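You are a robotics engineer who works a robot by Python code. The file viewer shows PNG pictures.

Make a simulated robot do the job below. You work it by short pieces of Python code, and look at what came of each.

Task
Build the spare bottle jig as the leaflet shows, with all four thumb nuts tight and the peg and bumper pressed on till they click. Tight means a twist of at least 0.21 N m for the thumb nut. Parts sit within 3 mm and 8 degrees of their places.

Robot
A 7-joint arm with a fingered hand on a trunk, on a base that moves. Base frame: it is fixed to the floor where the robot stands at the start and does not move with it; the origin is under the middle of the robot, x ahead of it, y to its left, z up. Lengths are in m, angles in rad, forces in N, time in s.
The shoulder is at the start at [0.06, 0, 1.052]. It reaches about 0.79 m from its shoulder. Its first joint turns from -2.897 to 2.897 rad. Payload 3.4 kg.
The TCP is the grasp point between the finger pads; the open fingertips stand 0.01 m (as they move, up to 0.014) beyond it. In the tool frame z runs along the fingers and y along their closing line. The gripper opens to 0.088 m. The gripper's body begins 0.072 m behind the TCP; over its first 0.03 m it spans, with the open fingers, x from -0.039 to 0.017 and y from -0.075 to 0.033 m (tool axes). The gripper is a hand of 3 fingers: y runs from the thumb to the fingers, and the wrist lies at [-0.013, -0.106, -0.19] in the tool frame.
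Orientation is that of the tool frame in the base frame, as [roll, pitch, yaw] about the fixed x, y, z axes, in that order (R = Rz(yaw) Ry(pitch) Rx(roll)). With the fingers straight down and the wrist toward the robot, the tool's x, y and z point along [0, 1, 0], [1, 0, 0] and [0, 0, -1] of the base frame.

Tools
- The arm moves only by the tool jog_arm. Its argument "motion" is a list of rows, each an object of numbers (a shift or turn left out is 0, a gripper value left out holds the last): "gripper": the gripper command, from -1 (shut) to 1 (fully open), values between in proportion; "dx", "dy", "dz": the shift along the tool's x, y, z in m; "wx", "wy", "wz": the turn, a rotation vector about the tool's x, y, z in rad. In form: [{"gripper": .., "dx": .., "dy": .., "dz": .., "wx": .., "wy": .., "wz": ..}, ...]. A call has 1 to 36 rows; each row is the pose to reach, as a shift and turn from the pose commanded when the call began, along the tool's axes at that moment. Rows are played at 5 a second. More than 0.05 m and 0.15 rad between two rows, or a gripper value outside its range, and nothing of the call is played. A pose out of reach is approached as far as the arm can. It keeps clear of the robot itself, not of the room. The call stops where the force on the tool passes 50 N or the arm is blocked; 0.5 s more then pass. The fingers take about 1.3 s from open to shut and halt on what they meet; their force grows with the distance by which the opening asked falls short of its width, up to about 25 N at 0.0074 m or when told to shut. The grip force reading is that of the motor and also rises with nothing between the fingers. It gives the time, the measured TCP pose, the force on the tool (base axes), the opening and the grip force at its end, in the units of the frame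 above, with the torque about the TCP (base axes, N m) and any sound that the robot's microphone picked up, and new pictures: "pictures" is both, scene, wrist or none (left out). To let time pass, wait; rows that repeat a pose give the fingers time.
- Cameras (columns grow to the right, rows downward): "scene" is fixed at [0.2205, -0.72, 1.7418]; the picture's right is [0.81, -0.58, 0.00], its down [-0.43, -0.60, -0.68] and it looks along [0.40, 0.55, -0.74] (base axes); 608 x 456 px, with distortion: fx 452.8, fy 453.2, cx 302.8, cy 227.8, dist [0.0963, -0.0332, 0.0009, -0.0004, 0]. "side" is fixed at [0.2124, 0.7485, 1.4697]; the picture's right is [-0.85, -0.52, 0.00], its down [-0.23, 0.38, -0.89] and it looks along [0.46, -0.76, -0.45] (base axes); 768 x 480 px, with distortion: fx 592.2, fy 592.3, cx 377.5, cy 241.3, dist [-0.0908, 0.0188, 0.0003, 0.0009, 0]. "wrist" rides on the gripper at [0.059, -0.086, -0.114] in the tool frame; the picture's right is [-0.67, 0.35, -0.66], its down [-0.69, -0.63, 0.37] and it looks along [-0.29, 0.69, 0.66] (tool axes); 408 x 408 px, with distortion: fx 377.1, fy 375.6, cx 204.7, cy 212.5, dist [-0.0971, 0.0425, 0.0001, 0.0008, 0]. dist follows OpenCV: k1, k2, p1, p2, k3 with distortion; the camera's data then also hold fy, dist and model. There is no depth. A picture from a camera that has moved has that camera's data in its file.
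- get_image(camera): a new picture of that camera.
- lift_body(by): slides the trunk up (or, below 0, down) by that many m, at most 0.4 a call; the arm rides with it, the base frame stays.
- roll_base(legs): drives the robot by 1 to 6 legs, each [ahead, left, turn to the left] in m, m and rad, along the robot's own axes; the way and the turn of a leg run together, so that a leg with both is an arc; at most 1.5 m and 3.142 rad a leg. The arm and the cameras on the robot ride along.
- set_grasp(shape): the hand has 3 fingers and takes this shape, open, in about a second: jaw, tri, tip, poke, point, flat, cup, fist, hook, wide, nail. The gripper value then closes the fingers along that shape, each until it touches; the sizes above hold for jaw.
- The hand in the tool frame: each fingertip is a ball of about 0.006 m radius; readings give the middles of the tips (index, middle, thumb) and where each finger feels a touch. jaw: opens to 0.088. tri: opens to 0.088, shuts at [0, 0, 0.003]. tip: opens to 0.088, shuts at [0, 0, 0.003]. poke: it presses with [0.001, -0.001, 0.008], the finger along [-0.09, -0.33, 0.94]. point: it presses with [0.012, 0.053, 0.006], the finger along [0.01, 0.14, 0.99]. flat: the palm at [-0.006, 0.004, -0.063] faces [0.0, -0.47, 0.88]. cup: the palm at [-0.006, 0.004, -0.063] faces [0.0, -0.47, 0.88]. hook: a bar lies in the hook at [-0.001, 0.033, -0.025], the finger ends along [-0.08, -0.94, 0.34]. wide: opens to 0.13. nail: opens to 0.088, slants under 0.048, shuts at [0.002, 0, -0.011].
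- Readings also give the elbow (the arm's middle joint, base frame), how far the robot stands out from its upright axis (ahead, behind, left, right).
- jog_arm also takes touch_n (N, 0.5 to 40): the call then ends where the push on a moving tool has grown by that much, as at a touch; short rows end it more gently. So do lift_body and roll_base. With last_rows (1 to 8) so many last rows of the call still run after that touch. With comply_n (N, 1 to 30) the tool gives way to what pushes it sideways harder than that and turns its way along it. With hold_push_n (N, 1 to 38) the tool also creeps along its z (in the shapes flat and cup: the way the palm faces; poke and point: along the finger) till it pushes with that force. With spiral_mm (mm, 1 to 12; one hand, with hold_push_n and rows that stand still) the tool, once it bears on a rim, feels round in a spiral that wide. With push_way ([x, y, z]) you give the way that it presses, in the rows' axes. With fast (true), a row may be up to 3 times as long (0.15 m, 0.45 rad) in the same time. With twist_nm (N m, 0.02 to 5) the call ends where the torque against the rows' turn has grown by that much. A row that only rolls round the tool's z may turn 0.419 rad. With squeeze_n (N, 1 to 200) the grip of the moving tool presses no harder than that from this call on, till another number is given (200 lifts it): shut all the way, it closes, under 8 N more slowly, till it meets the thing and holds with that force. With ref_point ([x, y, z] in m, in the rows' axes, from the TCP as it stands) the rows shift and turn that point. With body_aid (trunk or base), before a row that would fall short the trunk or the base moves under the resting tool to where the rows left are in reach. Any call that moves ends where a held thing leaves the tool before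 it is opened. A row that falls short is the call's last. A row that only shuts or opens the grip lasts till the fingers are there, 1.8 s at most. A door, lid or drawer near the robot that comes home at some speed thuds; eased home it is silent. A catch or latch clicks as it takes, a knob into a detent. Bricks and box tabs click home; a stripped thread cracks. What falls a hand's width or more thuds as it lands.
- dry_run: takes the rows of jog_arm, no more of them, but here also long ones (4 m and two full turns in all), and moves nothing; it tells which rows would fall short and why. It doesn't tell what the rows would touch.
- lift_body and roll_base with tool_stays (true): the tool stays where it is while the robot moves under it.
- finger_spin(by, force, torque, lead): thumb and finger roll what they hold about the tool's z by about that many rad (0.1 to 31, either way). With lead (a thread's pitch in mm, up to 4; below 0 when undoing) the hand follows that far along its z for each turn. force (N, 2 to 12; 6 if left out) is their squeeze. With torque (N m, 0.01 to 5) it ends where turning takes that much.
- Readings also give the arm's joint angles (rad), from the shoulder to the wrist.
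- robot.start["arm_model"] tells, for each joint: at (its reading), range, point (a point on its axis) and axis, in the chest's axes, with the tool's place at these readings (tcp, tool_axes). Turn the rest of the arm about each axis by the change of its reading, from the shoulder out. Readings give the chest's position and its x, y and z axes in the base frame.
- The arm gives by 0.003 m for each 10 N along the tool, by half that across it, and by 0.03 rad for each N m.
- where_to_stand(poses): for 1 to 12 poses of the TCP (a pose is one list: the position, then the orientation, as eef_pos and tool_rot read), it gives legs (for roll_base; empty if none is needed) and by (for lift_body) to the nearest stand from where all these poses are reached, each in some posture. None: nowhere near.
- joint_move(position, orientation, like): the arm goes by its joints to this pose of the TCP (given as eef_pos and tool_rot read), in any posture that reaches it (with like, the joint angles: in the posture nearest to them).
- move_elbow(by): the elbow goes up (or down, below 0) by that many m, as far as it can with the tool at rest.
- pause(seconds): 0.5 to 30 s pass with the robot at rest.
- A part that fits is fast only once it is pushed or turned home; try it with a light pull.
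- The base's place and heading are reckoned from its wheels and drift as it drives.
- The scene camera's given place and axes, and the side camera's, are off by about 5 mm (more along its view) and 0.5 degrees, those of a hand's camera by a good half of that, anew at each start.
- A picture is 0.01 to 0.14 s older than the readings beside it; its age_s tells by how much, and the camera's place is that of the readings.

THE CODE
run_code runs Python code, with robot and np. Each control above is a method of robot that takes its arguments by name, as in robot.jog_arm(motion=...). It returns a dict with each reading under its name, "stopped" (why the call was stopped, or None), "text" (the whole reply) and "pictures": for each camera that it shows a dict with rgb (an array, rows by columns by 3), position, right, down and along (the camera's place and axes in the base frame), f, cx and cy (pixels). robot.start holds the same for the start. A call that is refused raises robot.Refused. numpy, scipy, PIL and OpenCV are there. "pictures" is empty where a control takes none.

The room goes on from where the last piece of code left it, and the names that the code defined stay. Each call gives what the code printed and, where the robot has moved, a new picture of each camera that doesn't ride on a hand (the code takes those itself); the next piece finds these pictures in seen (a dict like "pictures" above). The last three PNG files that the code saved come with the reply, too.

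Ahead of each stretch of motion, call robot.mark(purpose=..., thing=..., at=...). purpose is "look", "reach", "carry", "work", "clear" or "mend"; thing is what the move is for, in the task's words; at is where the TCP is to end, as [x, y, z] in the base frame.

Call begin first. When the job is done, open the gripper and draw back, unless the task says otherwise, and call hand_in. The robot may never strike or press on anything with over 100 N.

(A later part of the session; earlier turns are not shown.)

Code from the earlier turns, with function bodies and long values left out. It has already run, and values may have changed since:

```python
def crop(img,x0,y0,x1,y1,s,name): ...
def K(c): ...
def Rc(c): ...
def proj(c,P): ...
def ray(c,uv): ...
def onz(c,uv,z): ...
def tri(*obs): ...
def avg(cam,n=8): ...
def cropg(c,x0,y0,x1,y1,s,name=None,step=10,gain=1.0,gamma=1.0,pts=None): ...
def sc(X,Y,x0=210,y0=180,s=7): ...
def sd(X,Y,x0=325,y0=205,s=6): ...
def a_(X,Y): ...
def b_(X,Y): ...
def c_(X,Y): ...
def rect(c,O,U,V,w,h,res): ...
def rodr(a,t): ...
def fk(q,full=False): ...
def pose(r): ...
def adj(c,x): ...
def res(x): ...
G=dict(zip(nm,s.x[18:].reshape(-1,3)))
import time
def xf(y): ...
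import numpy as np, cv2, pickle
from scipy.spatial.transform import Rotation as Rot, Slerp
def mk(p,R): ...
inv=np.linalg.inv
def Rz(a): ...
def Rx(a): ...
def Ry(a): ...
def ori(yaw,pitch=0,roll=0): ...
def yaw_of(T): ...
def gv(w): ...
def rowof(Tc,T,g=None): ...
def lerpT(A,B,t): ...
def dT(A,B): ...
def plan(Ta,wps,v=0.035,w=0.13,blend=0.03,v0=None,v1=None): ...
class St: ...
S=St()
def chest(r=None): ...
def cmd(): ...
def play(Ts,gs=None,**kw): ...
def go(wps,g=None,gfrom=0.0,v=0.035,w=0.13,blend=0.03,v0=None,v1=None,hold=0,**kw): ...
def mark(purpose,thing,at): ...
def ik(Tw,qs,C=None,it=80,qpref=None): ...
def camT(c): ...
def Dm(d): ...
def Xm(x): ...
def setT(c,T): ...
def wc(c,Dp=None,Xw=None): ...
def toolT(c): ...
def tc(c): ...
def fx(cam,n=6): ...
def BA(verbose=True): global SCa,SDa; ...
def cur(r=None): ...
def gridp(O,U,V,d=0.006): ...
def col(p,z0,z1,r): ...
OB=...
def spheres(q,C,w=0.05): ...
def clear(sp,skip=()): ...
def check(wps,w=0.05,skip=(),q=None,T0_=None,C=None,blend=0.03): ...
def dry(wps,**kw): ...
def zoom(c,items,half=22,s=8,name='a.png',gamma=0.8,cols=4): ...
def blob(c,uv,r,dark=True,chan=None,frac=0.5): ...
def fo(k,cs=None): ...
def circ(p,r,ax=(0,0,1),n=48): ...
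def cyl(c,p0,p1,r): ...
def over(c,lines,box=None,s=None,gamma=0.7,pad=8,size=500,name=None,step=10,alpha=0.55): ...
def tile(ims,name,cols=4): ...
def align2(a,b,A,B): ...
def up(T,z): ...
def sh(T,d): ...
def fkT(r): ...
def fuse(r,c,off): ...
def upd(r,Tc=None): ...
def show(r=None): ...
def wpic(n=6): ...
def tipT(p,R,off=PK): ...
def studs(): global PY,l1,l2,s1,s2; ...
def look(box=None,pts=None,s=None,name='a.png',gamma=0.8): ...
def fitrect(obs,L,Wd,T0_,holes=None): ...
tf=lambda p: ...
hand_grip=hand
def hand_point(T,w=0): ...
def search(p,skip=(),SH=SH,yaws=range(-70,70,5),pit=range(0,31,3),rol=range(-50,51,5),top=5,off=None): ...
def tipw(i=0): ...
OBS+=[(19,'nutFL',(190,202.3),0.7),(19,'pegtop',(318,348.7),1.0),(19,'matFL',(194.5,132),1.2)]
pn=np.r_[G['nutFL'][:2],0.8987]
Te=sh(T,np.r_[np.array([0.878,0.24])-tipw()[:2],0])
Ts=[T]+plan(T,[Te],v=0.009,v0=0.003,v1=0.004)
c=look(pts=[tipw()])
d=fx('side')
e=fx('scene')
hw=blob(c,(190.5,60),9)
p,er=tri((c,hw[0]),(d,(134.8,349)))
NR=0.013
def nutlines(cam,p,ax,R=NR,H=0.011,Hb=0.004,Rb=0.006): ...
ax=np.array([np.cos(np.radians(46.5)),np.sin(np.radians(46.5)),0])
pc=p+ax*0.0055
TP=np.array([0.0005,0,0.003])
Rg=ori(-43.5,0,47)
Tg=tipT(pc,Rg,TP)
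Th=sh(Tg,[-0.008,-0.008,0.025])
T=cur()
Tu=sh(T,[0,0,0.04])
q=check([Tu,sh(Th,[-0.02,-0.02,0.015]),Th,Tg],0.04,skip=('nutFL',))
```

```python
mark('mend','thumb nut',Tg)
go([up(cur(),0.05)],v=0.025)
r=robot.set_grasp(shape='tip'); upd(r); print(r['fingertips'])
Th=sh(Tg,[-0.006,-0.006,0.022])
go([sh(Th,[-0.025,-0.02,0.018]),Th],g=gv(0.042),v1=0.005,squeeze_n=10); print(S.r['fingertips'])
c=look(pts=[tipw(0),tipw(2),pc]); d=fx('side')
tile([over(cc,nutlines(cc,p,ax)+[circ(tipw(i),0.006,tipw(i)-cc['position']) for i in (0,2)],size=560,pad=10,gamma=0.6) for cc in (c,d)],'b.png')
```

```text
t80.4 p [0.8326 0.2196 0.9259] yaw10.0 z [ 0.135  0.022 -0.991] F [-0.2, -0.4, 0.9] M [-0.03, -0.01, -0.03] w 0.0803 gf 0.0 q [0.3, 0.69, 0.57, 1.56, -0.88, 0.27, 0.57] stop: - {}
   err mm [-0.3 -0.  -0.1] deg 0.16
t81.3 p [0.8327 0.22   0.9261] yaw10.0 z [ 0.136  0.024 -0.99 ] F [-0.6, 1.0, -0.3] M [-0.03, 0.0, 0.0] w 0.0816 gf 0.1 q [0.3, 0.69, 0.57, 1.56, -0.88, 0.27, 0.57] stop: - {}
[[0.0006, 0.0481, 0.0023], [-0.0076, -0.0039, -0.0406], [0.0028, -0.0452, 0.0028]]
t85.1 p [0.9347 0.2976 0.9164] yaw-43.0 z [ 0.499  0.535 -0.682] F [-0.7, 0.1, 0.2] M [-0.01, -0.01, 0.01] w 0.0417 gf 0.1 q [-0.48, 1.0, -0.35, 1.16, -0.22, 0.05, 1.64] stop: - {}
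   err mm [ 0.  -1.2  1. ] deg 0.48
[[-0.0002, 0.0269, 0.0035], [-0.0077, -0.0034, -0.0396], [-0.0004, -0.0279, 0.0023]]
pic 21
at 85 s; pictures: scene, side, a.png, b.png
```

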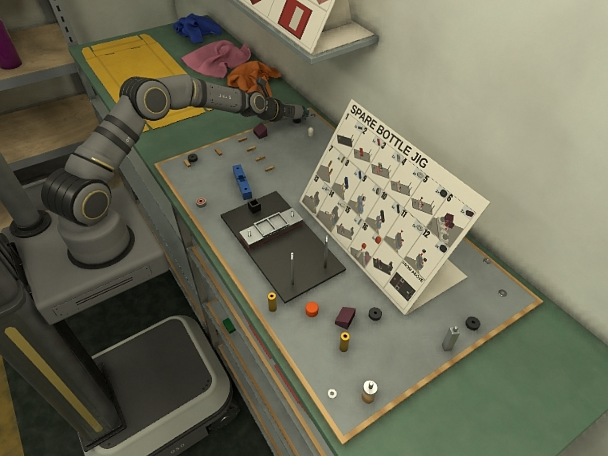

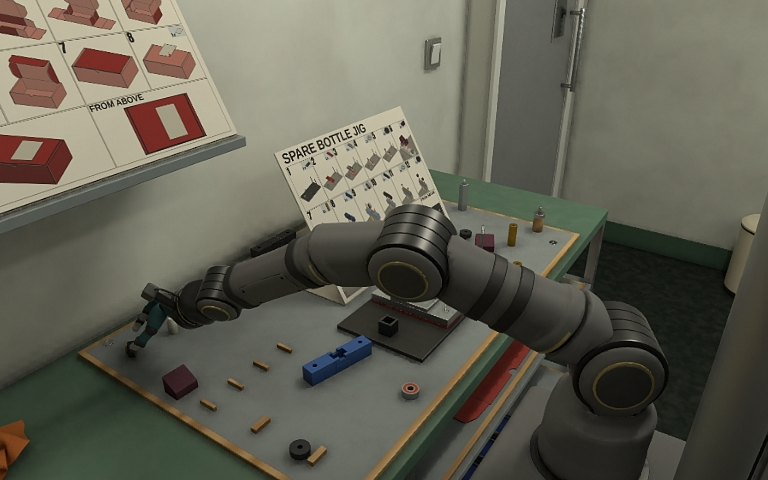

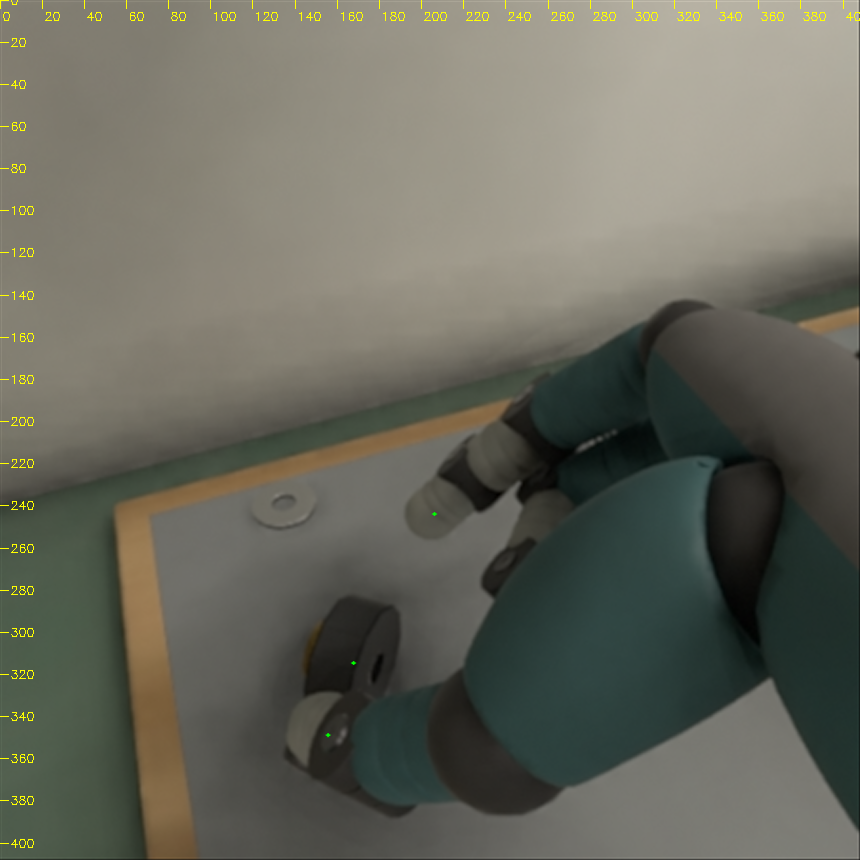

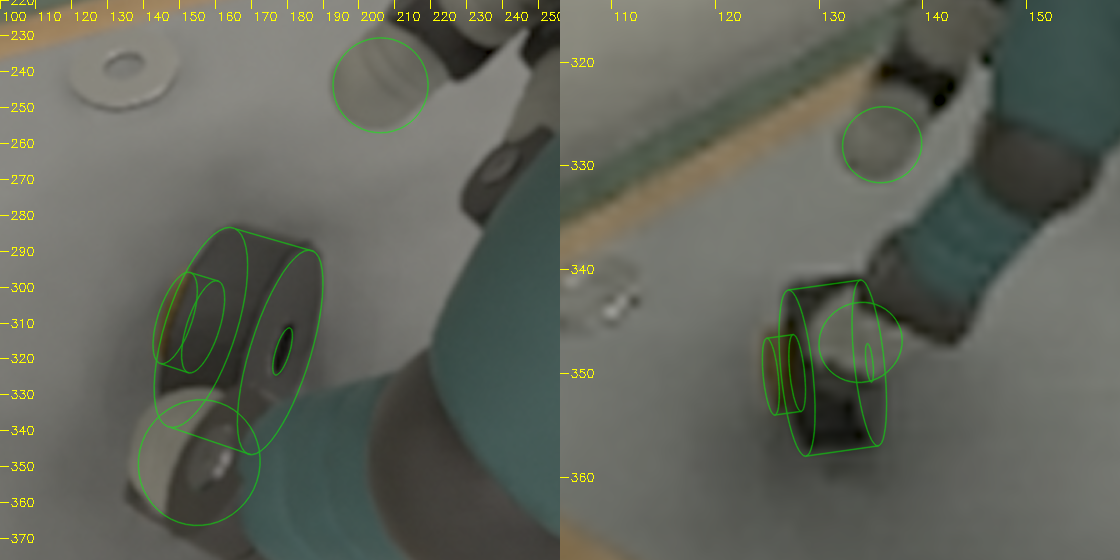

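```python
OBS+=[(21,'washFL',(134.7,238.6),0.6),(21,'matFL',(54.5,240),1.2)]
Tg=tipT(pc,Rg,np.array([0,-0.0005,0.003]))
go([Tg],v=0.008,v0=0.005,v1=0.003)
r=play([cur()]*2,[gv(0.028),-1],squeeze_n=9); print(r['fingertips'])
go([sh(cur(),[-0.006,-0.004,0.035])],v=0.015,v0=0.005)
c=look(box=(100,180,300,400)); d=fx('side'); cropg(d,90,280,190,370,7,'b.png',step=20,gamma=0.7);
```

```text
t86.4 p [0.9414 0.3047 0.8934] yaw-43.6 z [ 0.503  0.53  -0.683] F [0.1, 0.4, 0.0] M [0.0, -0.01, -0.04] w 0.0417 gf 0.2 q [-0.5, 1.09, -0.4, 1.08, -0.19, 0.05, 1.68] stop: - {}
   err mm [ 0.1  0.1 -0.3] deg 0.10
t88.5 p [0.9415 0.3039 0.8935] yaw-43.6 z [ 0.504  0.53  -0.683] F [0.9, 0.2, 0.6] M [0.0, 0.02, 0.0] w 0.0203 gf 8.6 q [-0.5, 1.09, -0.4, 1.08, -0.19, 0.05, 1.68] stop: - {'mean force': [-0.1, 0.0, 0.2], 'touch': [[-0.0001, 0.0109, 0.0032], None, [0.0001, -0.0154, 0.002]]}
   err mm [ 0.1 -0.8  0.1] deg 0.05
[[-0.0005, 0.0142, 0.0026], [-0.0071, -0.0034, -0.0459], [0.0005, -0.0195, 0.0032]]
t90.0 p [0.9348 0.301  0.9279] yaw-43.6 z [ 0.504  0.53  -0.682] F [-0.1, -0.7, -0.3] M [-0.01, 0.01, -0.02] w 0.02 gf 8.5 q [-0.49, 0.98, -0.37, 1.15, -0.2, 0.08, 1.64] stop: - {'touch': [[0.0005, 0.0109, 0.0033], None, [-0.0004, -0.0155, 0.0019]]}
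   err mm [-0.7  1.1 -0.6] deg 0.02
pic 22
at 90 s; pictures: scene, side, a.png, b.png
```

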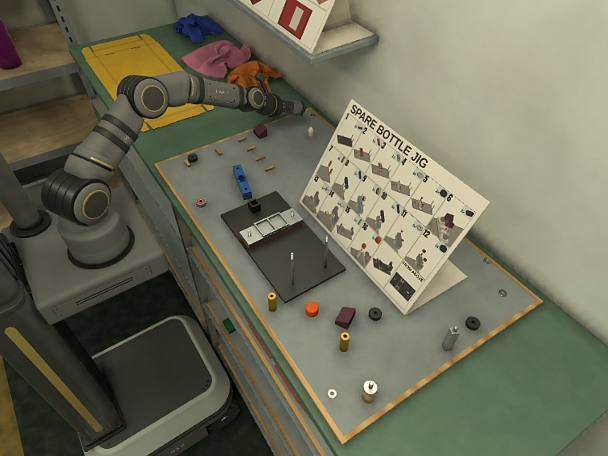

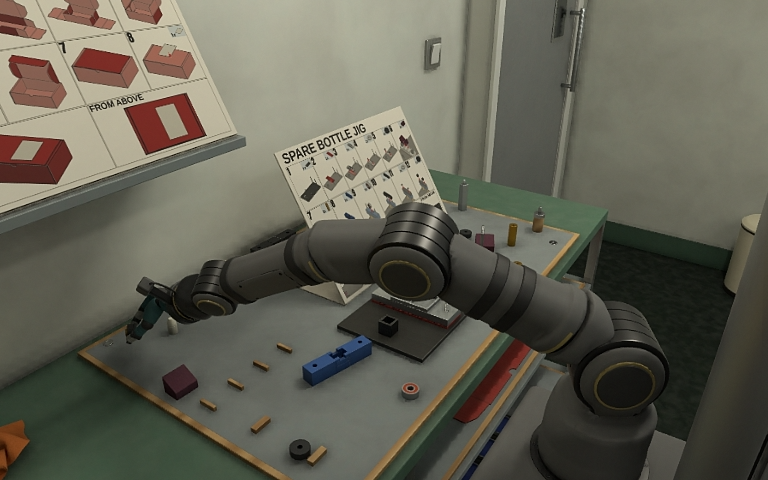

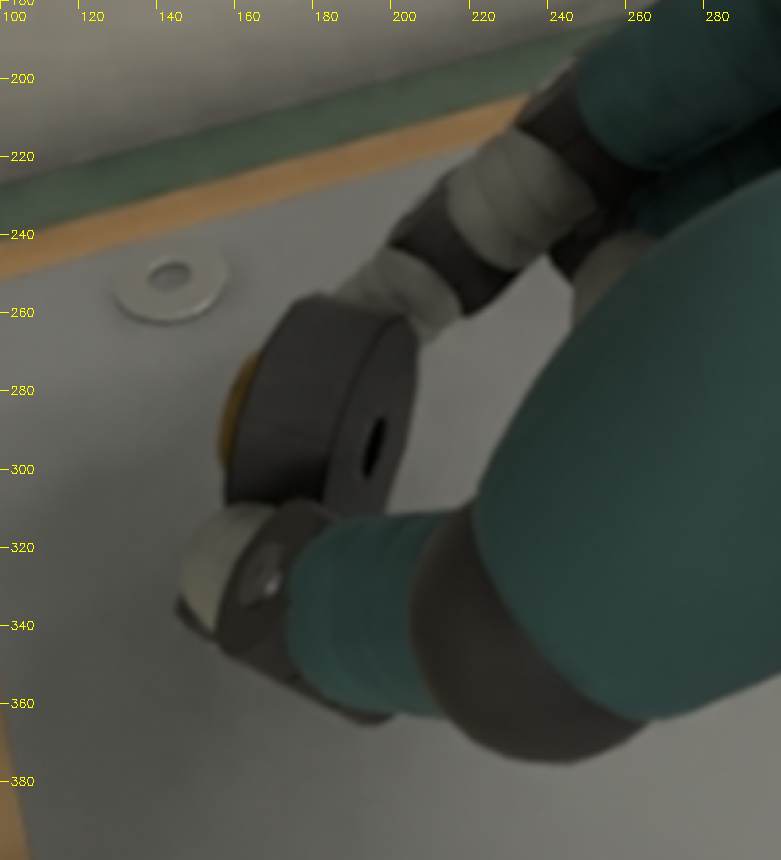

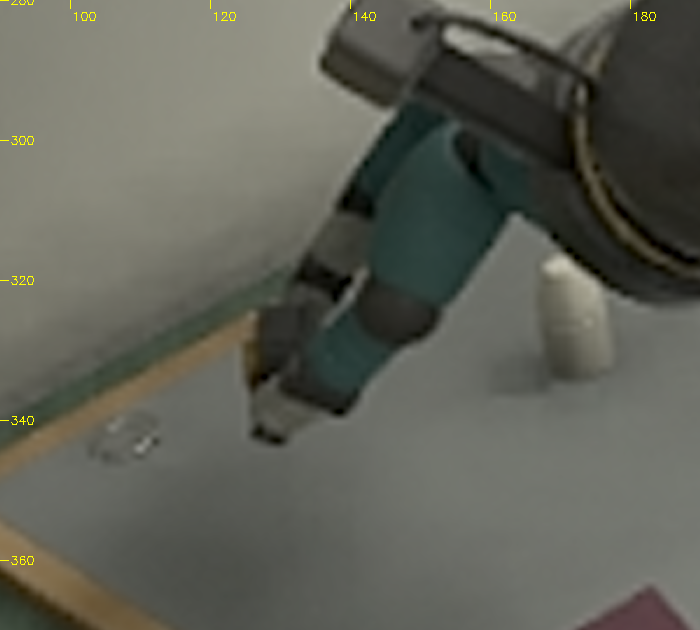

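```python
ZT=0.8787; OBS+=[(22,'washFL',(143.5,250.3),0.6)]
TPn=np.array([0,-0.0023,0.0028])
Td=tipT([0.595,0.25,0.888],ori(-20,0,-43),TPn)
wps=[mk([0.88,0.29,0.965],ori(-40,0,35)),mk([0.68,0.255,0.965],ori(-24,0,-30)),up(Td,0.04),up(Td,0.006)]
del OB['nutFL']; check(wps,0.03)
mark('mend','thumb nut',Td)
go(wps,blend=0.05,v1=0.005)
c=look(box=(100,180,300,400)); d=fx('side'); e=fx('scene')
T=cur(); pcn=T[:3,:3]@TPn+T[:3,3]; print(pcn)
tile([over(cc,nutlines(cc,pcn+[0,0,0.0055],np.array([0,0,-1.])),size=450,pad=10,gamma=0.6) for cc in (c,d,e)],'b.png')
```

```text
rows 17 ikerr 0.0000 q [-1.07  0.54 -0.34  1.94 -0.85  1.13  1.35] [(0.025, 'table', 'finger', 16), (0.033, 'nutNL', 'thumb', 16), (0.039, 'peg', 'finger', 0), (0.04, 'blue', 'finger', 16)]
t94.5 p [0.5979 0.254  0.8953] yaw-20.4 z [-0.237 -0.639 -0.731] F [0.1, 0.3, -0.2] M [0.0, -0.02, -0.03] w 0.0199 gf 8.9 q [-1.02, 0.54, -0.28, 1.93, -0.86, 1.15, 1.37] stop: - {'touch': [[0.0, 0.0116, 0.0027], None, [-0.0009, -0.015, 0.0017]]}
   err mm [ 0.1  3.  -0.7] deg 0.45
pic 23
[0.5951 0.253  0.8933]
at 94 s; pictures: scene, side, a.png, b.png
```

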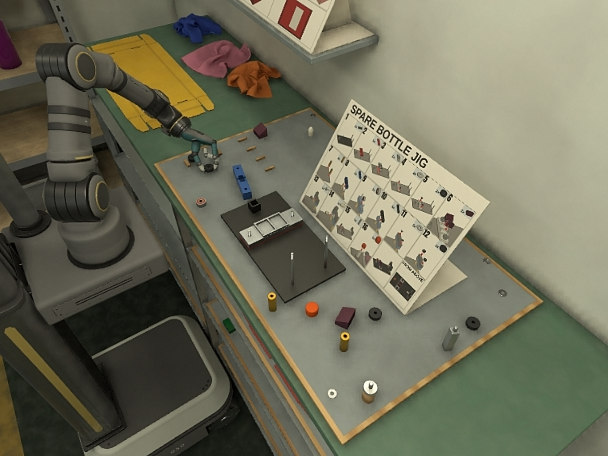

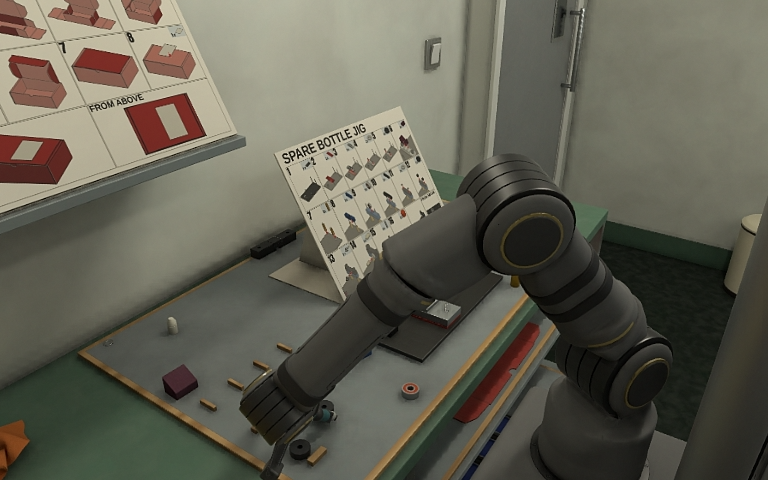

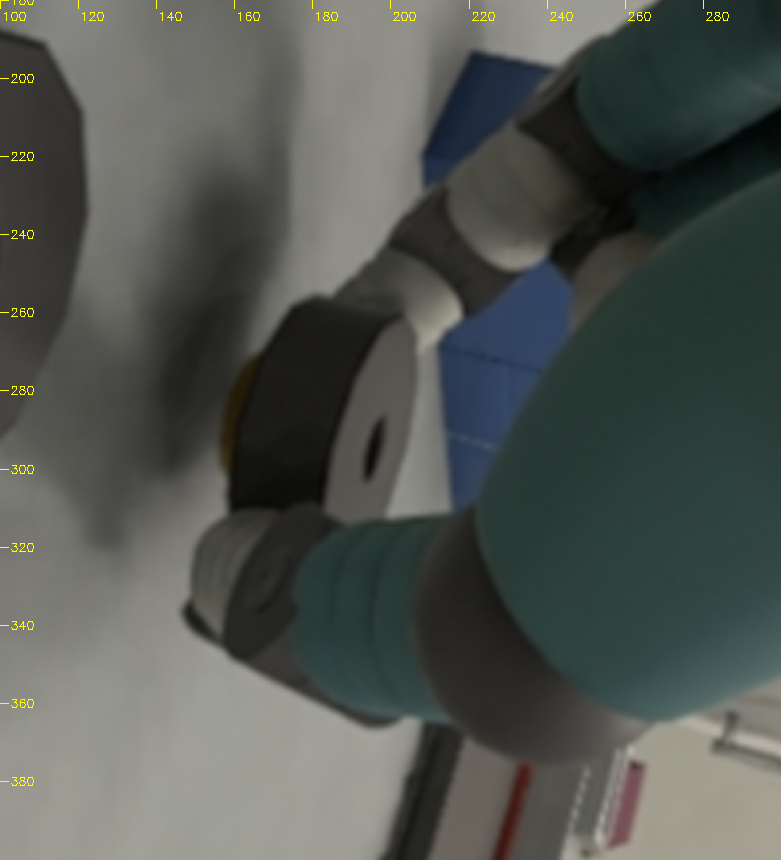

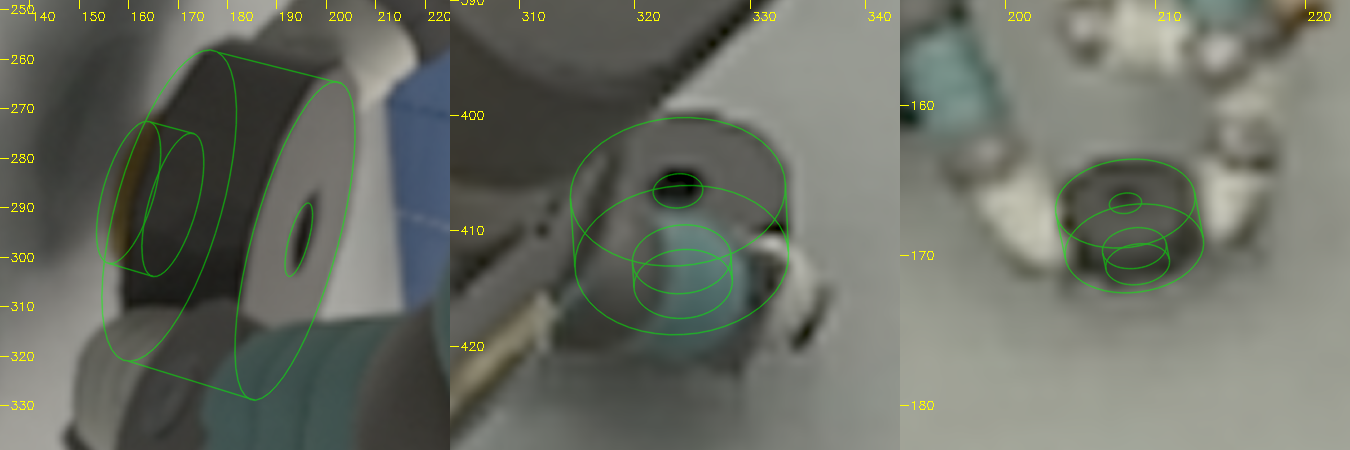

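```python
T=cur(); r=play([up(T,-z) for z in np.arange(0.0015,0.0095,0.0012)],touch_n=1.8)
T=cur(); G['nutA']=T[:3,:3]@TPn+T[:3,3]+[0,0,0.0055]; print(G['nutA'])
mark('clear','thumb nut',up(T,0.06))
r=play([T],[gv(0.04)])
go([up(T,0.04),mk([0.70,0.25,0.965],ori(-5,5,-20)),mk([0.82,0.26,0.955],ori(15,10,-10))],blend=0.04)
BA(False); pw=np.r_[G['washFL'][:2],0.8853]; print(G['washFL'])
hand=hand_point; PT=np.array([0.0126,0.0527,-0.0004])
Rw=ori(15,15,-10); Th=tipT(pw+[-0.002,0,0.012],Rw,PT); mark('reach','washer',tipT(pw,Rw,PT))
r=robot.set_grasp(shape='point'); upd(r)
wps=[tipT(pw+[-0.03,-0.004,0.04],Rw,PT),Th]; check(wps); dry(wps+[tipT(pw,Rw,PT)])
```

```text
t96.3 p [0.5985 0.2537 0.8896] yaw-20.4 z [-0.237 -0.64  -0.731] F [0.2, 0.5, 0.9] M [0.01, -0.01, 0.01] w 0.0178 gf 8.7 q [-1.02, 0.56, -0.28, 1.93, -0.87, 1.14, 1.38] stop: stopped in row 7: the force on the tool changed by as much as was asked; the commanded pos {'touch': [[-0.0004, 0.0124, 0.0043], None, [0.0004, -0.0142, 0.0022]]}
[0.5956 0.2527 0.893 ]
t98.0 p [0.5981 0.2547 0.8899] yaw-20.5 z [-0.237 -0.639 -0.731] F [-0.9, 0.4, -0.3] M [-0.01, 0.0, 0.01] w 0.0389 gf 0.1 q [-1.02, 0.56, -0.28, 1.93, -0.86, 1.15, 1.38] stop: - {'mean force': [-0.05, 0.3, 0.57]}
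   err mm [-0.3  0.9  0.3] deg 0.07
t100.6 p [0.821  0.2594 0.9533] yaw15.1 z [ 0.209 -0.122 -0.97 ] F [-0.4, 0.4, -0.2] M [0.02, 0.0, 0.0] w 0.039 gf 0.1 q [-0.23, 0.52, 0.04, 1.62, -0.63, 0.21, 0.47] stop: - {}
   err mm [ 1.  -0.6 -1.7] deg 0.17
[1.0087 0.306  0.8793]
t102.2 p [0.8213 0.2598 0.9537] yaw15.1 z [ 0.211 -0.119 -0.97 ] F [-0.2, 0.0, -0.7] M [-0.03, 0.02, -0.01] w 0.0001 gf 0.1 q [-0.23, 0.52, 0.04, 1.62, -0.63, 0.2, 0.47] stop: - {}
rows 7 ikerr 0.0000 q [-0.17  1.26  0.23  0.61 -0.61  0.39  0.25] [(0.023, 'table', 'mDIP', 6), (0.03, 'wall', 'iDIP', 6), (0.034, 'peg', 'mDIP', 4), (0.036, 'wedgeL', 'cam', 6)]
every row is in reach
fingertips at the last pose, as now bent (base frame): [[1.011, 0.303, 0.887], [0.946, 0.273, 0.915], [0.98, 0.302, 0.901]]
at 102 s; pictures: scene, side
```

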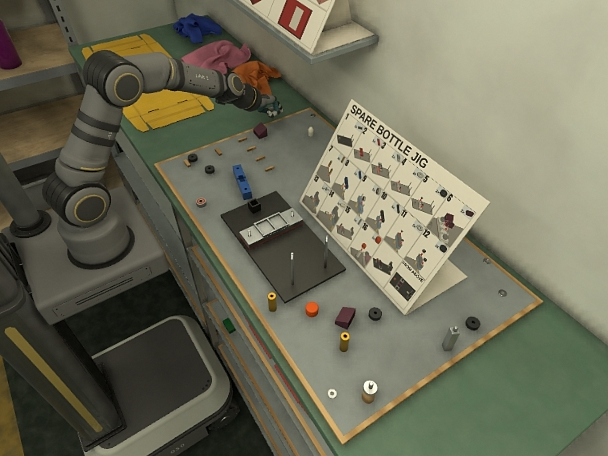

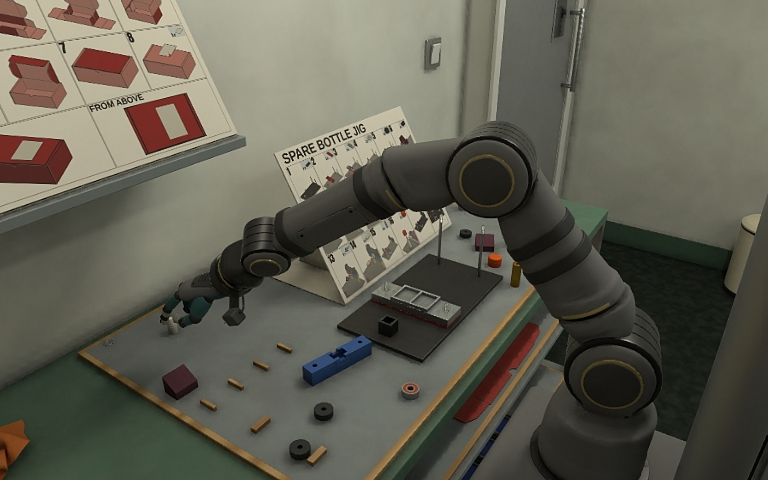

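```python
go(wps,v=0.03,v1=0.005); print(S.r['fingertips'],tipw(),pw)
c=look(box=(100,100,320,320),pts=[G['washFL'],tipw()]); d=fx('side'); e=fx('scene')
tile([over(cc,[circ(tipw(),0.006,tipw()-cc['position']),circ(G['washFL'],0.009)],size=450,pad=10) for cc in (d,e)],'b.png')
Te=tipT([0.887,0.272,0.8853],ori(8,4,0),PT); Tm_=tipT([0.94,0.295,0.8853],ori(12,8,-4),PT)
check([tipT(pw,Rw,PT),Tm_,Te]);
```

```text
t104.7 p [0.9599 0.2809 0.8871] yaw15.1 z [ 0.288 -0.106 -0.952] F [-1.0, -0.2, -0.3] M [-0.01, 0.02, -0.02] w 0.0806 gf 0.0 q [-0.18, 1.27, 0.22, 0.6, -0.58, 0.4, 0.23] stop: - {}
   err mm [-0.3  0.2  1.7] deg 0.33
[[0.0123, 0.0528, -0.0007], [-0.0079, -0.0065, -0.0484], [0.0153, 0.0256, -0.023]] [1.0064 0.306  0.8991] [1.0087 0.306  0.8853]
pic 24
rows 7 ikerr 0.0000 q [-0.06  0.75  0.2   1.47 -0.51  0.24  0.43] [(0.013, 'table', 'mDIP', 1), (0.019, 'wedgeL', 'thMCP', 5), (0.027, 'peg', 'mPIP', 2), (0.031, 'wall', 'iDIP', 0)]
at 105 s; pictures: scene, side, a.png, b.png
```

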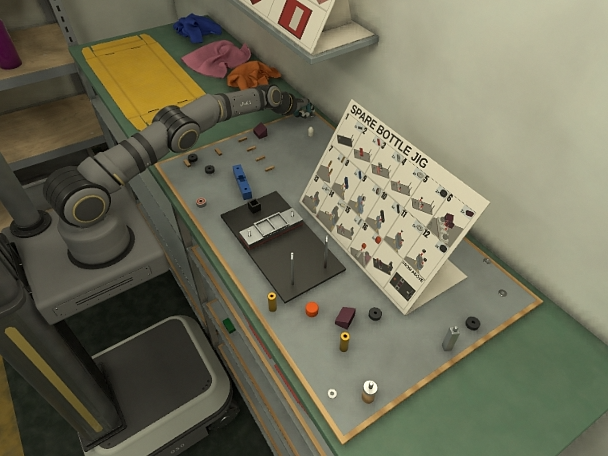

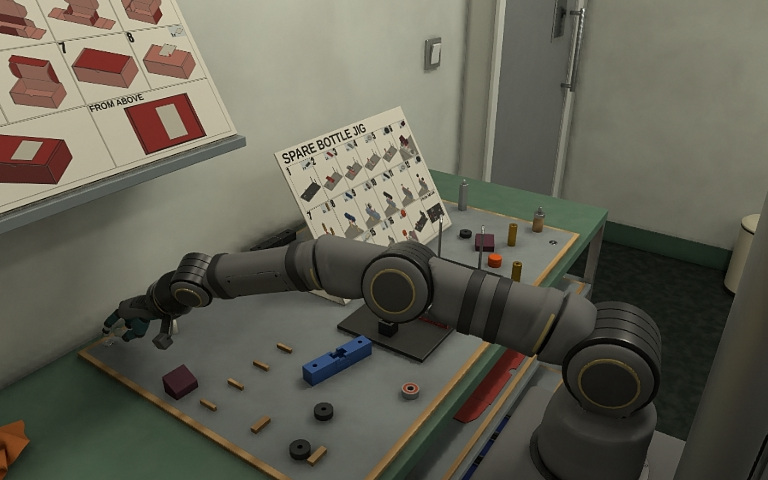

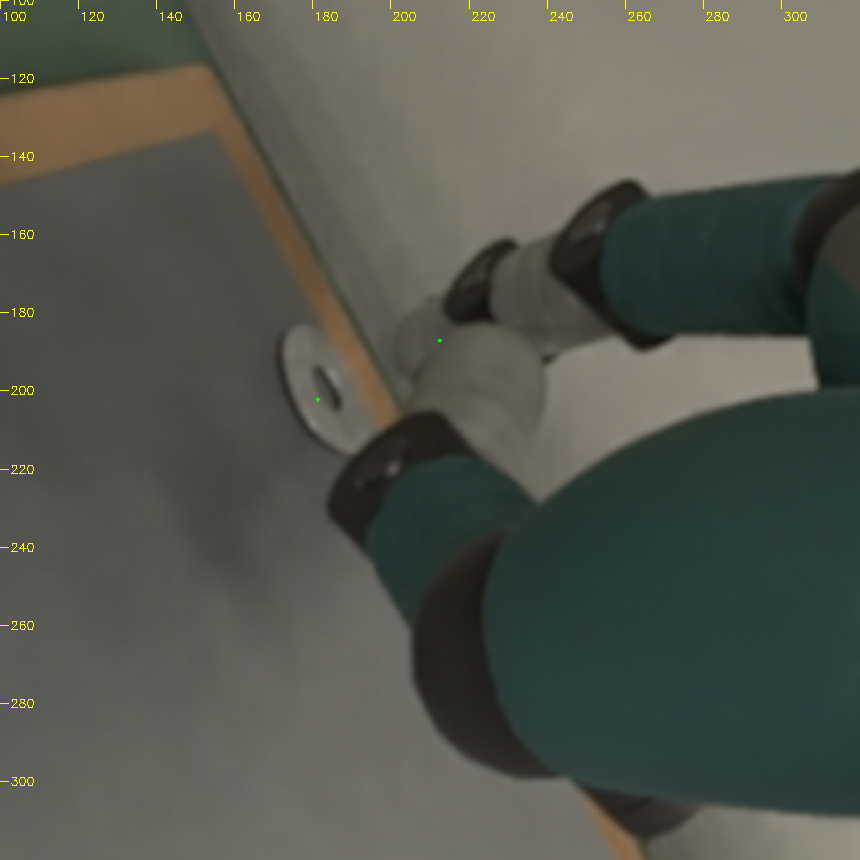

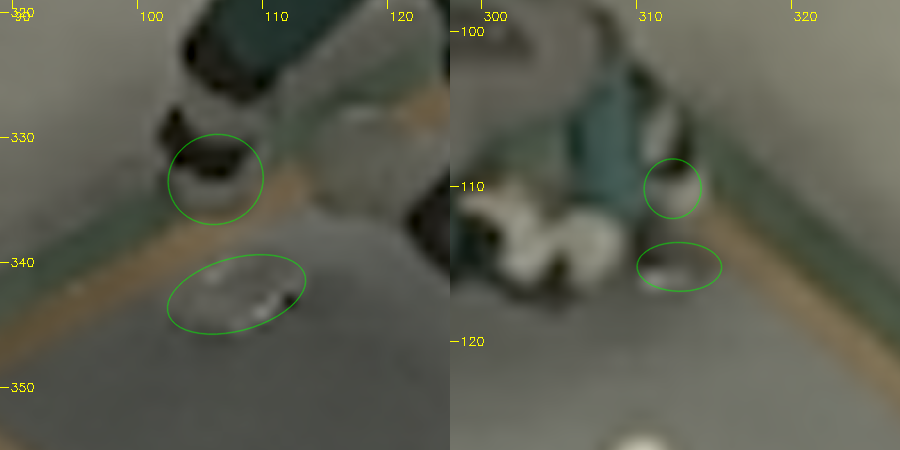

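```python
T=sh(cur(),np.r_[(pw-tipw())[:2],0])
r=play([up(T,-z) for z in (0.003,0.006,0.009,0.011,0.0125,0.014,0.0155,0.017,0.0185)],touch_n=2); print(tipw())
z0=tipw()[2]; PT=np.array(S.r['fingertips'][0])
Te=tipT([0.887,0.272,z0],ori(8,4,0),PT); Tm_=tipT([0.94,0.295,z0],ori(12,8,-4),PT); mark('work','washer',Te)
Ts=[cur()]+plan(cur(),[Tm_,Te],v=0.011,v0=0.003,v1=0.004); r=play(Ts,hold_push_n=2.5); print(tipw())
c=look(box=(100,100,320,320),pts=[tipw()]); d=fx('side'); cropg(d,90,300,230,410,6,'b.png',step=20,gamma=0.7);
```

```text
t106.9 p [0.9615 0.2804 0.8746] yaw15.1 z [ 0.291 -0.105 -0.951] F [0.0, 0.0, 1.0] M [0.0, -0.02, -0.01] w 0.0004 gf 0.1 q [-0.18, 1.31, 0.22, 0.56, -0.58, 0.39, 0.23] stop: stopped in row 9: the force on the tool changed by as much as was asked; the commanded pos {'touch': [[0.0114, 0.0521, 0.0038], None, None]}
[1.0088 0.305  0.8868]
t110.7 p [0.8458 0.2545 0.8744] yaw8.2 z [ 0.109  0.026 -0.994] F [9.7, 4.9, 14.2] M [0.28, -0.74, 0.04] w 0.0004 gf 0.1 q [-0.09, 0.78, 0.16, 1.45, -0.5, 0.18, 0.43] stop: - {'touch': [[0.0134, 0.0572, 0.0018], None, None]}
[0.8981 0.2755 0.8824]
pic 25
at 111 s; pictures: scene, side, a.png, b.png
```

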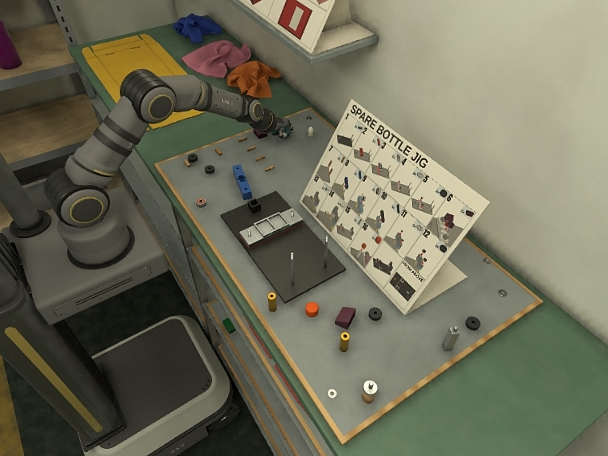

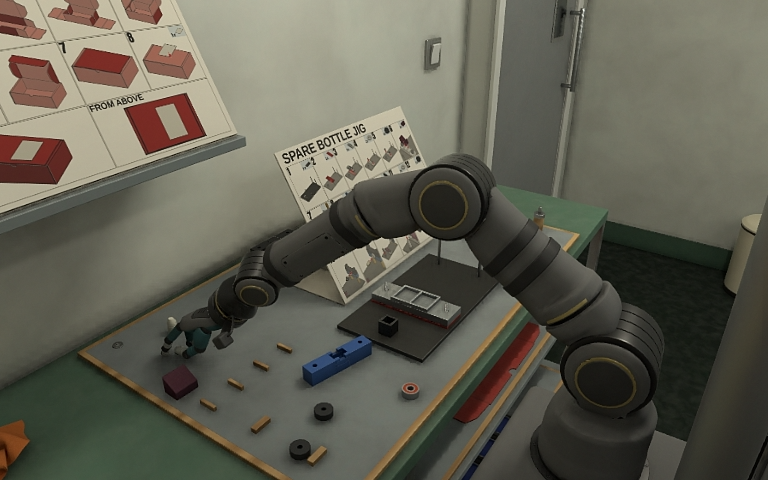

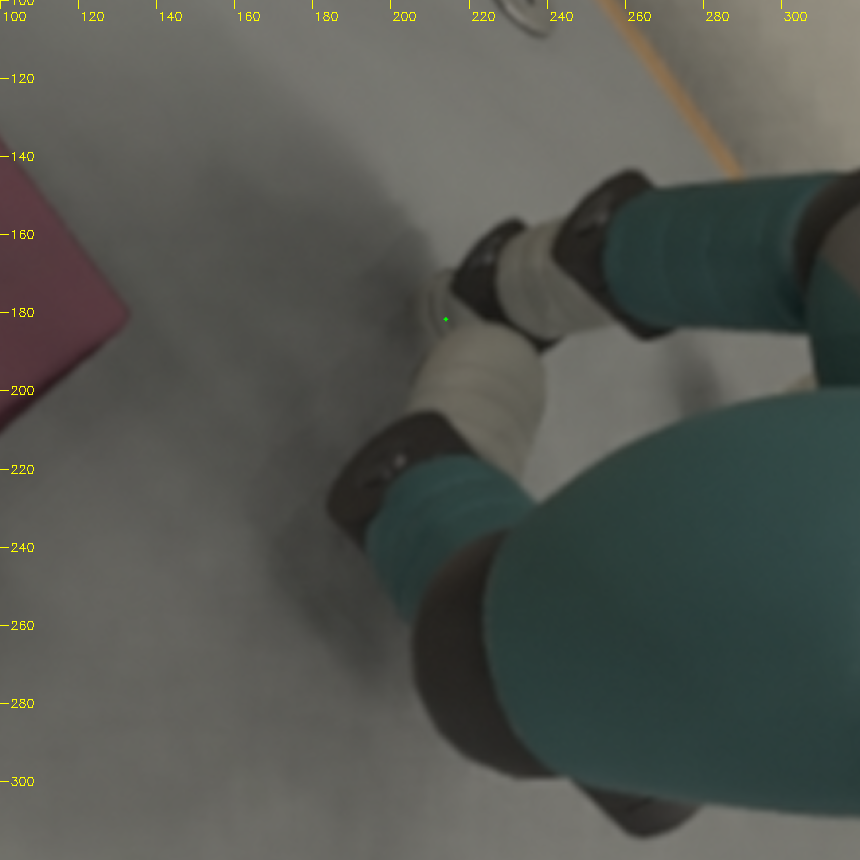

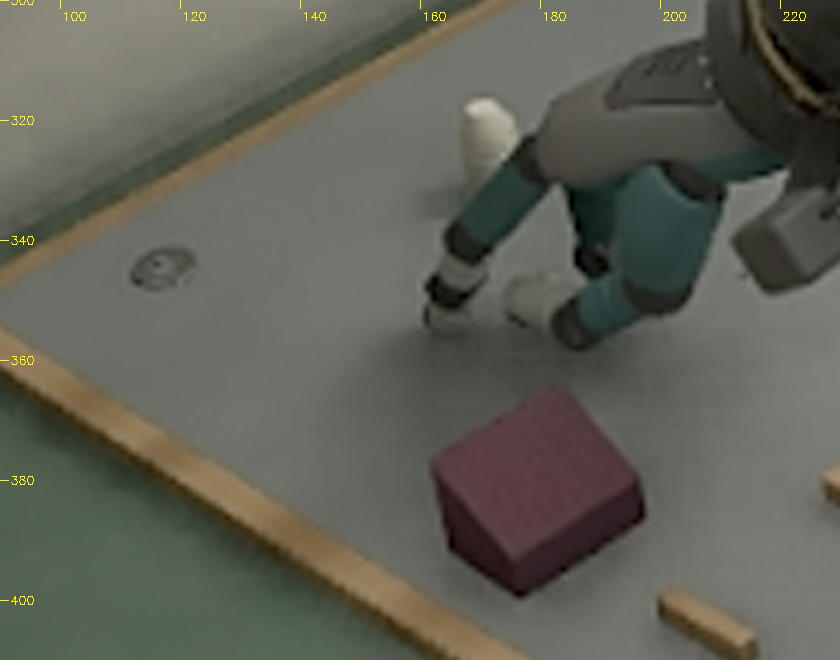

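```python
c=wc(25); zw=0.8803
pw1=onz(d,(117,344.7),zw); print(pw1, onz(c,(233,100),zw))
Rw=ori(15,11,-7); PT=np.array([0.0123,0.0528,-0.0005])
pw=np.r_[pw1[:2],0.886]; Th=tipT(pw+[0,0,0.009],Rw,PT)
mark('mend','washer',tipT(pw,Rw,PT))
go([up(cur(),0.006)],v=0.01)
wps=[up(cur(),0.012),tipT(pw+[-0.02,-0.002,0.022],Rw,PT),Th]; check(wps)
go(wps,v=0.025,v1=0.004); print(S.r['fingertips'],tipw(),pw)
c=look(box=(130,140,270,280),pts=[pw1,tipw()]); d=fx('side'); e=fx('scene')
tile([over(cc,[circ(tipw(),0.006,tipw()-cc['position']),circ(pw1,0.009)],size=450,pad=10) for cc in (d,e)],'b.png')
```

```text
[0.9888 0.3022 0.8803] [0.985  0.3007 0.8803]
t111.8 p [0.845  0.2536 0.8803] yaw8.2 z [ 0.108  0.027 -0.994] F [7.7, 2.3, 13.4] M [0.29, -0.67, 0.01] w 0.0806 gf 0.0 q [-0.08, 0.77, 0.18, 1.45, -0.49, 0.19, 0.42] stop: - {'touch': [[0.0122, 0.0485, 0.0067], None, None]}
   err mm [-0.8 -0.9 -0.1] deg 0.09
rows 6 ikerr 0.0000 q [-0.12  1.19  0.29  0.73 -0.55  0.43  0.18] [(0.023, 'table', 'iDIP', 5), (0.026, 'peg', 'mPIP', 2), (0.027, 'wedgeL', 'thMCP', 0), (0.047, 'wall', 'iDIP', 5)]
t114.2 p [0.9385 0.2754 0.8769] yaw15.0 z [ 0.186 -0.076 -0.98 ] F [-2.0, -0.2, 5.0] M [0.1, -0.27, 0.03] w 0.0806 gf 0.1 q [-0.13, 1.22, 0.29, 0.68, -0.52, 0.46, 0.14] stop: - {'touch': [[0.0116, 0.054, 0.0036], None, None]}
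   err mm [-3.3 -1.5 -9. ] deg 1.71
[[0.0113, 0.0529, -0.0013], [-0.0079, -0.0065, -0.0484], [0.0153, 0.0256, -0.023]] [0.986  0.2999 0.8854] [0.9888 0.3022 0.886 ]
pic 26
at 114 s; pictures: scene, side, a.png, b.png
```

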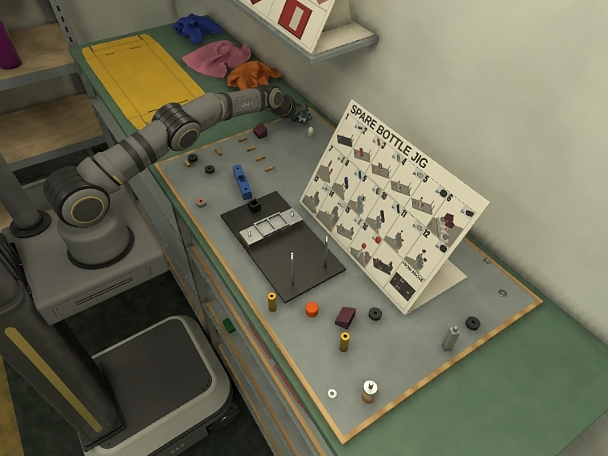

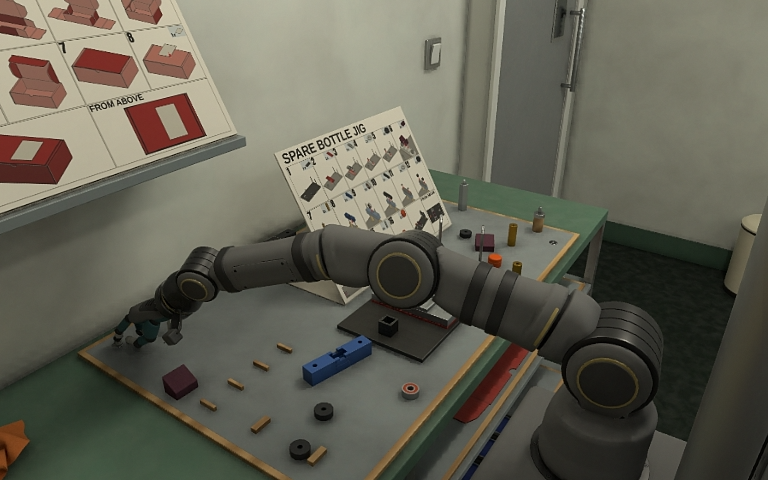

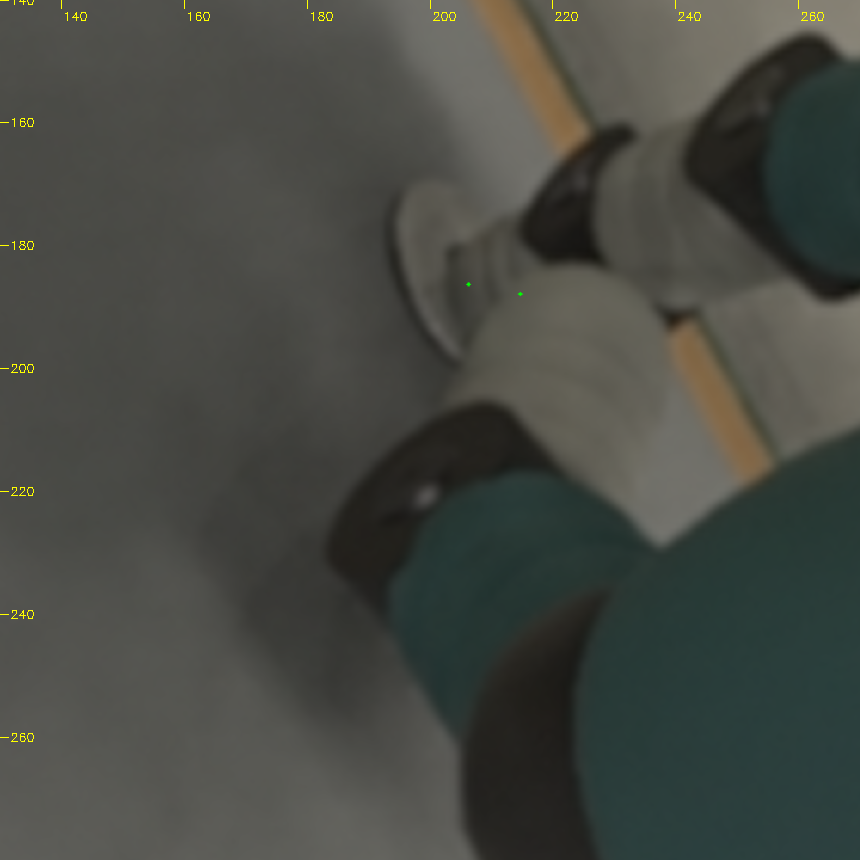

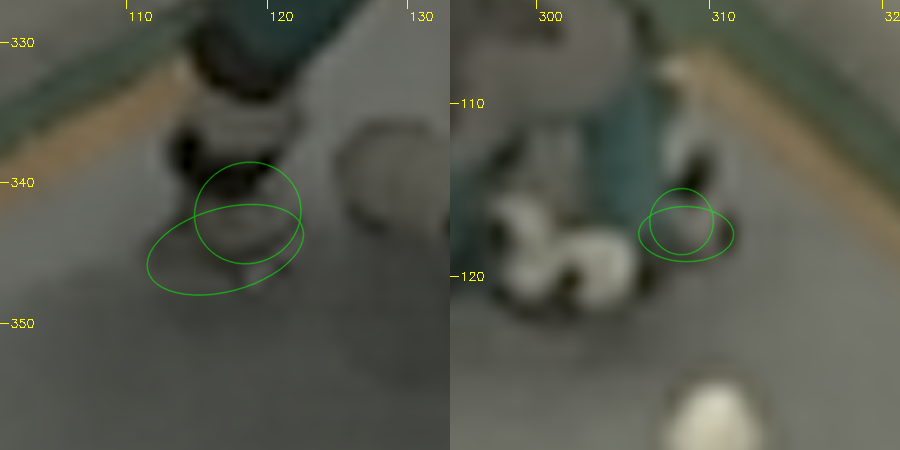

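```python
import re,ast
def dtips(row):
    r=robot.dry_run(motion=[row]); m=re.search(r'\(base frame\): (\[\[.*?\]\])',r['text']); return np.array(ast.literal_eval(m.group(1)))
print(robot.dry_run(motion=[{'dx':0.0}]))
for k in range(6): print(dtips({'dz':-0.0002*k})[0], dtips({'dz':-0.0002*k})[0])
print((S.Tm@np.r_[S.r['fingertips'][0],1])[:3])
print(robot.dry_run(motion=[{'dz':-0.6}])['text'])
```

```text
{'stopped': None, 'text': 'every row is in reach\nfingertips at the last pose, as now bent (base frame): [[0.988, 0.297, 0.88], [0.928, 0.268, 0.92], [0.958, 0.296, 0.897]]', 'every row is in reach': '', 'fingertips at the last pose, as now bent (base frame)': [[0.988, 0.297, 0.88], [0.928, 0.268, 0.92], [0.958, 0.296, 0.897]], 'pictures': {}}
[0.988 0.297 0.88 ] [0.988 0.297 0.88 ]
[0.988 0.297 0.88 ] [0.988 0.297 0.88 ]
[0.988 0.297 0.88 ] [0.988 0.297 0.88 ]
[0.988 0.297 0.881] [0.988 0.297 0.881]
[0.988 0.297 0.881] [0.988 0.297 0.881]
[0.988 0.297 0.881] [0.988 0.297 0.881]
[0.9882 0.298  0.8854]
would fall short: row 1 (row 1: the arm is stretched; short by 0.343 m and 0.0 rad; no clear posture reaches the last pose from here; with body_aid the robot looks for a place from which the rows are in reach)
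fingertips at the last pose, as now bent (base frame): [[0.882, 0.348, 1.468], [0.822, 0.319, 1.508], [0.851, 0.347, 1.485]]
at 114 s; pictures: scene, side
```

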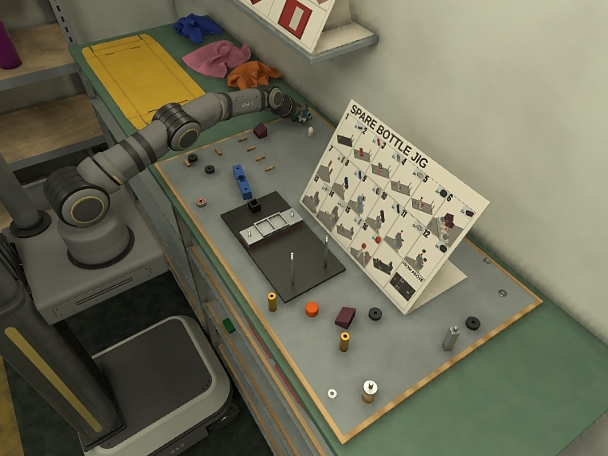

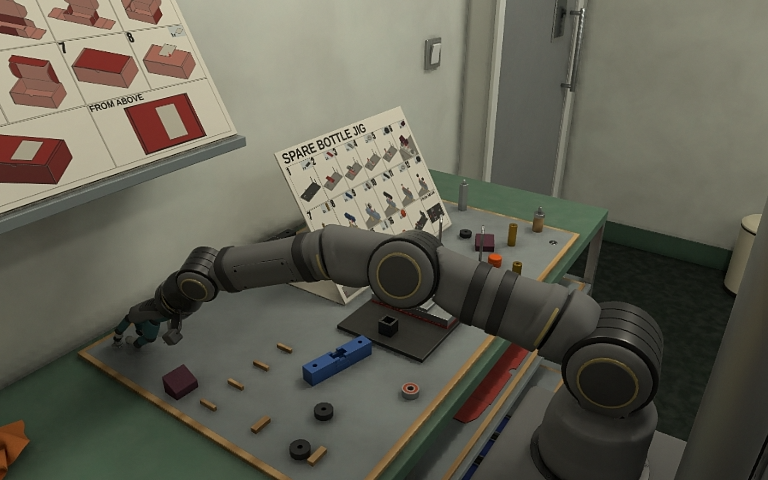

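```python
rng=np.random.default_rng(0)
def getcmd(n=7):
    ft=np.array(S.r['fingertips']); A=[];B=[]
    for k in range(n):
        o=rng.uniform(-0.0006,0.0006,3)+np.array([[0,0,0],[0,0,0],[0,0,0],[0.06,0,0],[-0.06,0,0],[0,-0.08,0],[0,0,-0.08]][k%7])
        r=robot.dry_run(motion=[dict(dx=float(o[0]),dy=float(o[1]),dz=float(o[2]))])
        A.append(ft+o); B.append(np.array(r['fingertips at the last pose, as now bent (base frame)']))
    A=np.concatenate(A); B=np.concatenate(B); R,_=Rot.align_vectors(B-B.mean(0),A-A.mean(0)); R=R.as_matrix()
    return mk(B.mean(0)-R@A.mean(0),R)
t0=time.time(); Tc=getcmd(); print(time.time()-t0); print(Tc, (Tc-S.Tm)[:3,3], dT(Tc,S.Tm), dT(Tc,getcmd()))
S.Tc=Tc
def upd(r,Tc=None):
    S.r=r; S.log.append({k:v for k,v in r.items() if k!='pictures'})
    c=robot.get_image(camera='wrist')['pictures']['wrist']; S.xs.append(inv(pose(r))@camT(c))
    S.Tm,S.off=fuse(r,c,S.off); Tg_=getcmd()
    if Tc is not None and not r['stopped'] and dT(inv(S.D)@Tc,Tg_)[0]<0.0007 and dT(inv(S.D)@Tc,Tg_)[1]<0.006: S.Tc=lerpT(inv(S.D)@Tc,Tg_,0.3)
    else: S.Tc=Tg_
    show(); print('   meas-cmd mm',((S.Tm-S.Tc)[:3,3]*1000).round(1),'deg %.2f'%np.degrees(dT(S.Tc,S.Tm)[1]))
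    return r
def rel(T): return T@inv(cur())@cmd()
T=cmd(); Te=sh(T,[-0.04,-0.005,0]); mark('work','washer',Te)
go([Te],v=0.005,v0=0.002,v1=0.003); print(tipw())
c=look(box=(130,120,290,280),pts=[tipw()]); d=fx('side'); cropg(d,100,315,170,370,10,'b.png',step=20,gamma=0.7);
```

```text
1.4186134338378906
[[-0.2308  0.9568  0.1766  0.9408]
 [ 0.9648  0.2486 -0.086   0.2732]
 [-0.1262  0.1506 -0.9805  0.8724]
 [ 0.      0.      0.      1.    ]] [ 0.0001 -0.0006 -0.0045] (np.float64(0.004576293094789591), np.float64(0.013084109900080439)) (np.float64(0.00020204697314855148), np.float64(0.0017328441631199144))
t116.6 p [0.8987 0.2697 0.8757] yaw14.9 z [ 0.186 -0.076 -0.98 ] F [3.1, 0.4, 4.7] M [0.11, -0.25, -0.08] w 0.0806 gf 0.0 q [-0.14, 0.98, 0.16, 1.12, -0.55, 0.26, 0.31] stop: - {'touch': [[0.0124, 0.0541, 0.0044], None, None]}
   meas-cmd mm [ 0.2 -0.2  3.4] deg 0.71
[0.9462 0.2934 0.883 ]
pic 27
at 117 s; pictures: scene, side, a.png, b.png
```

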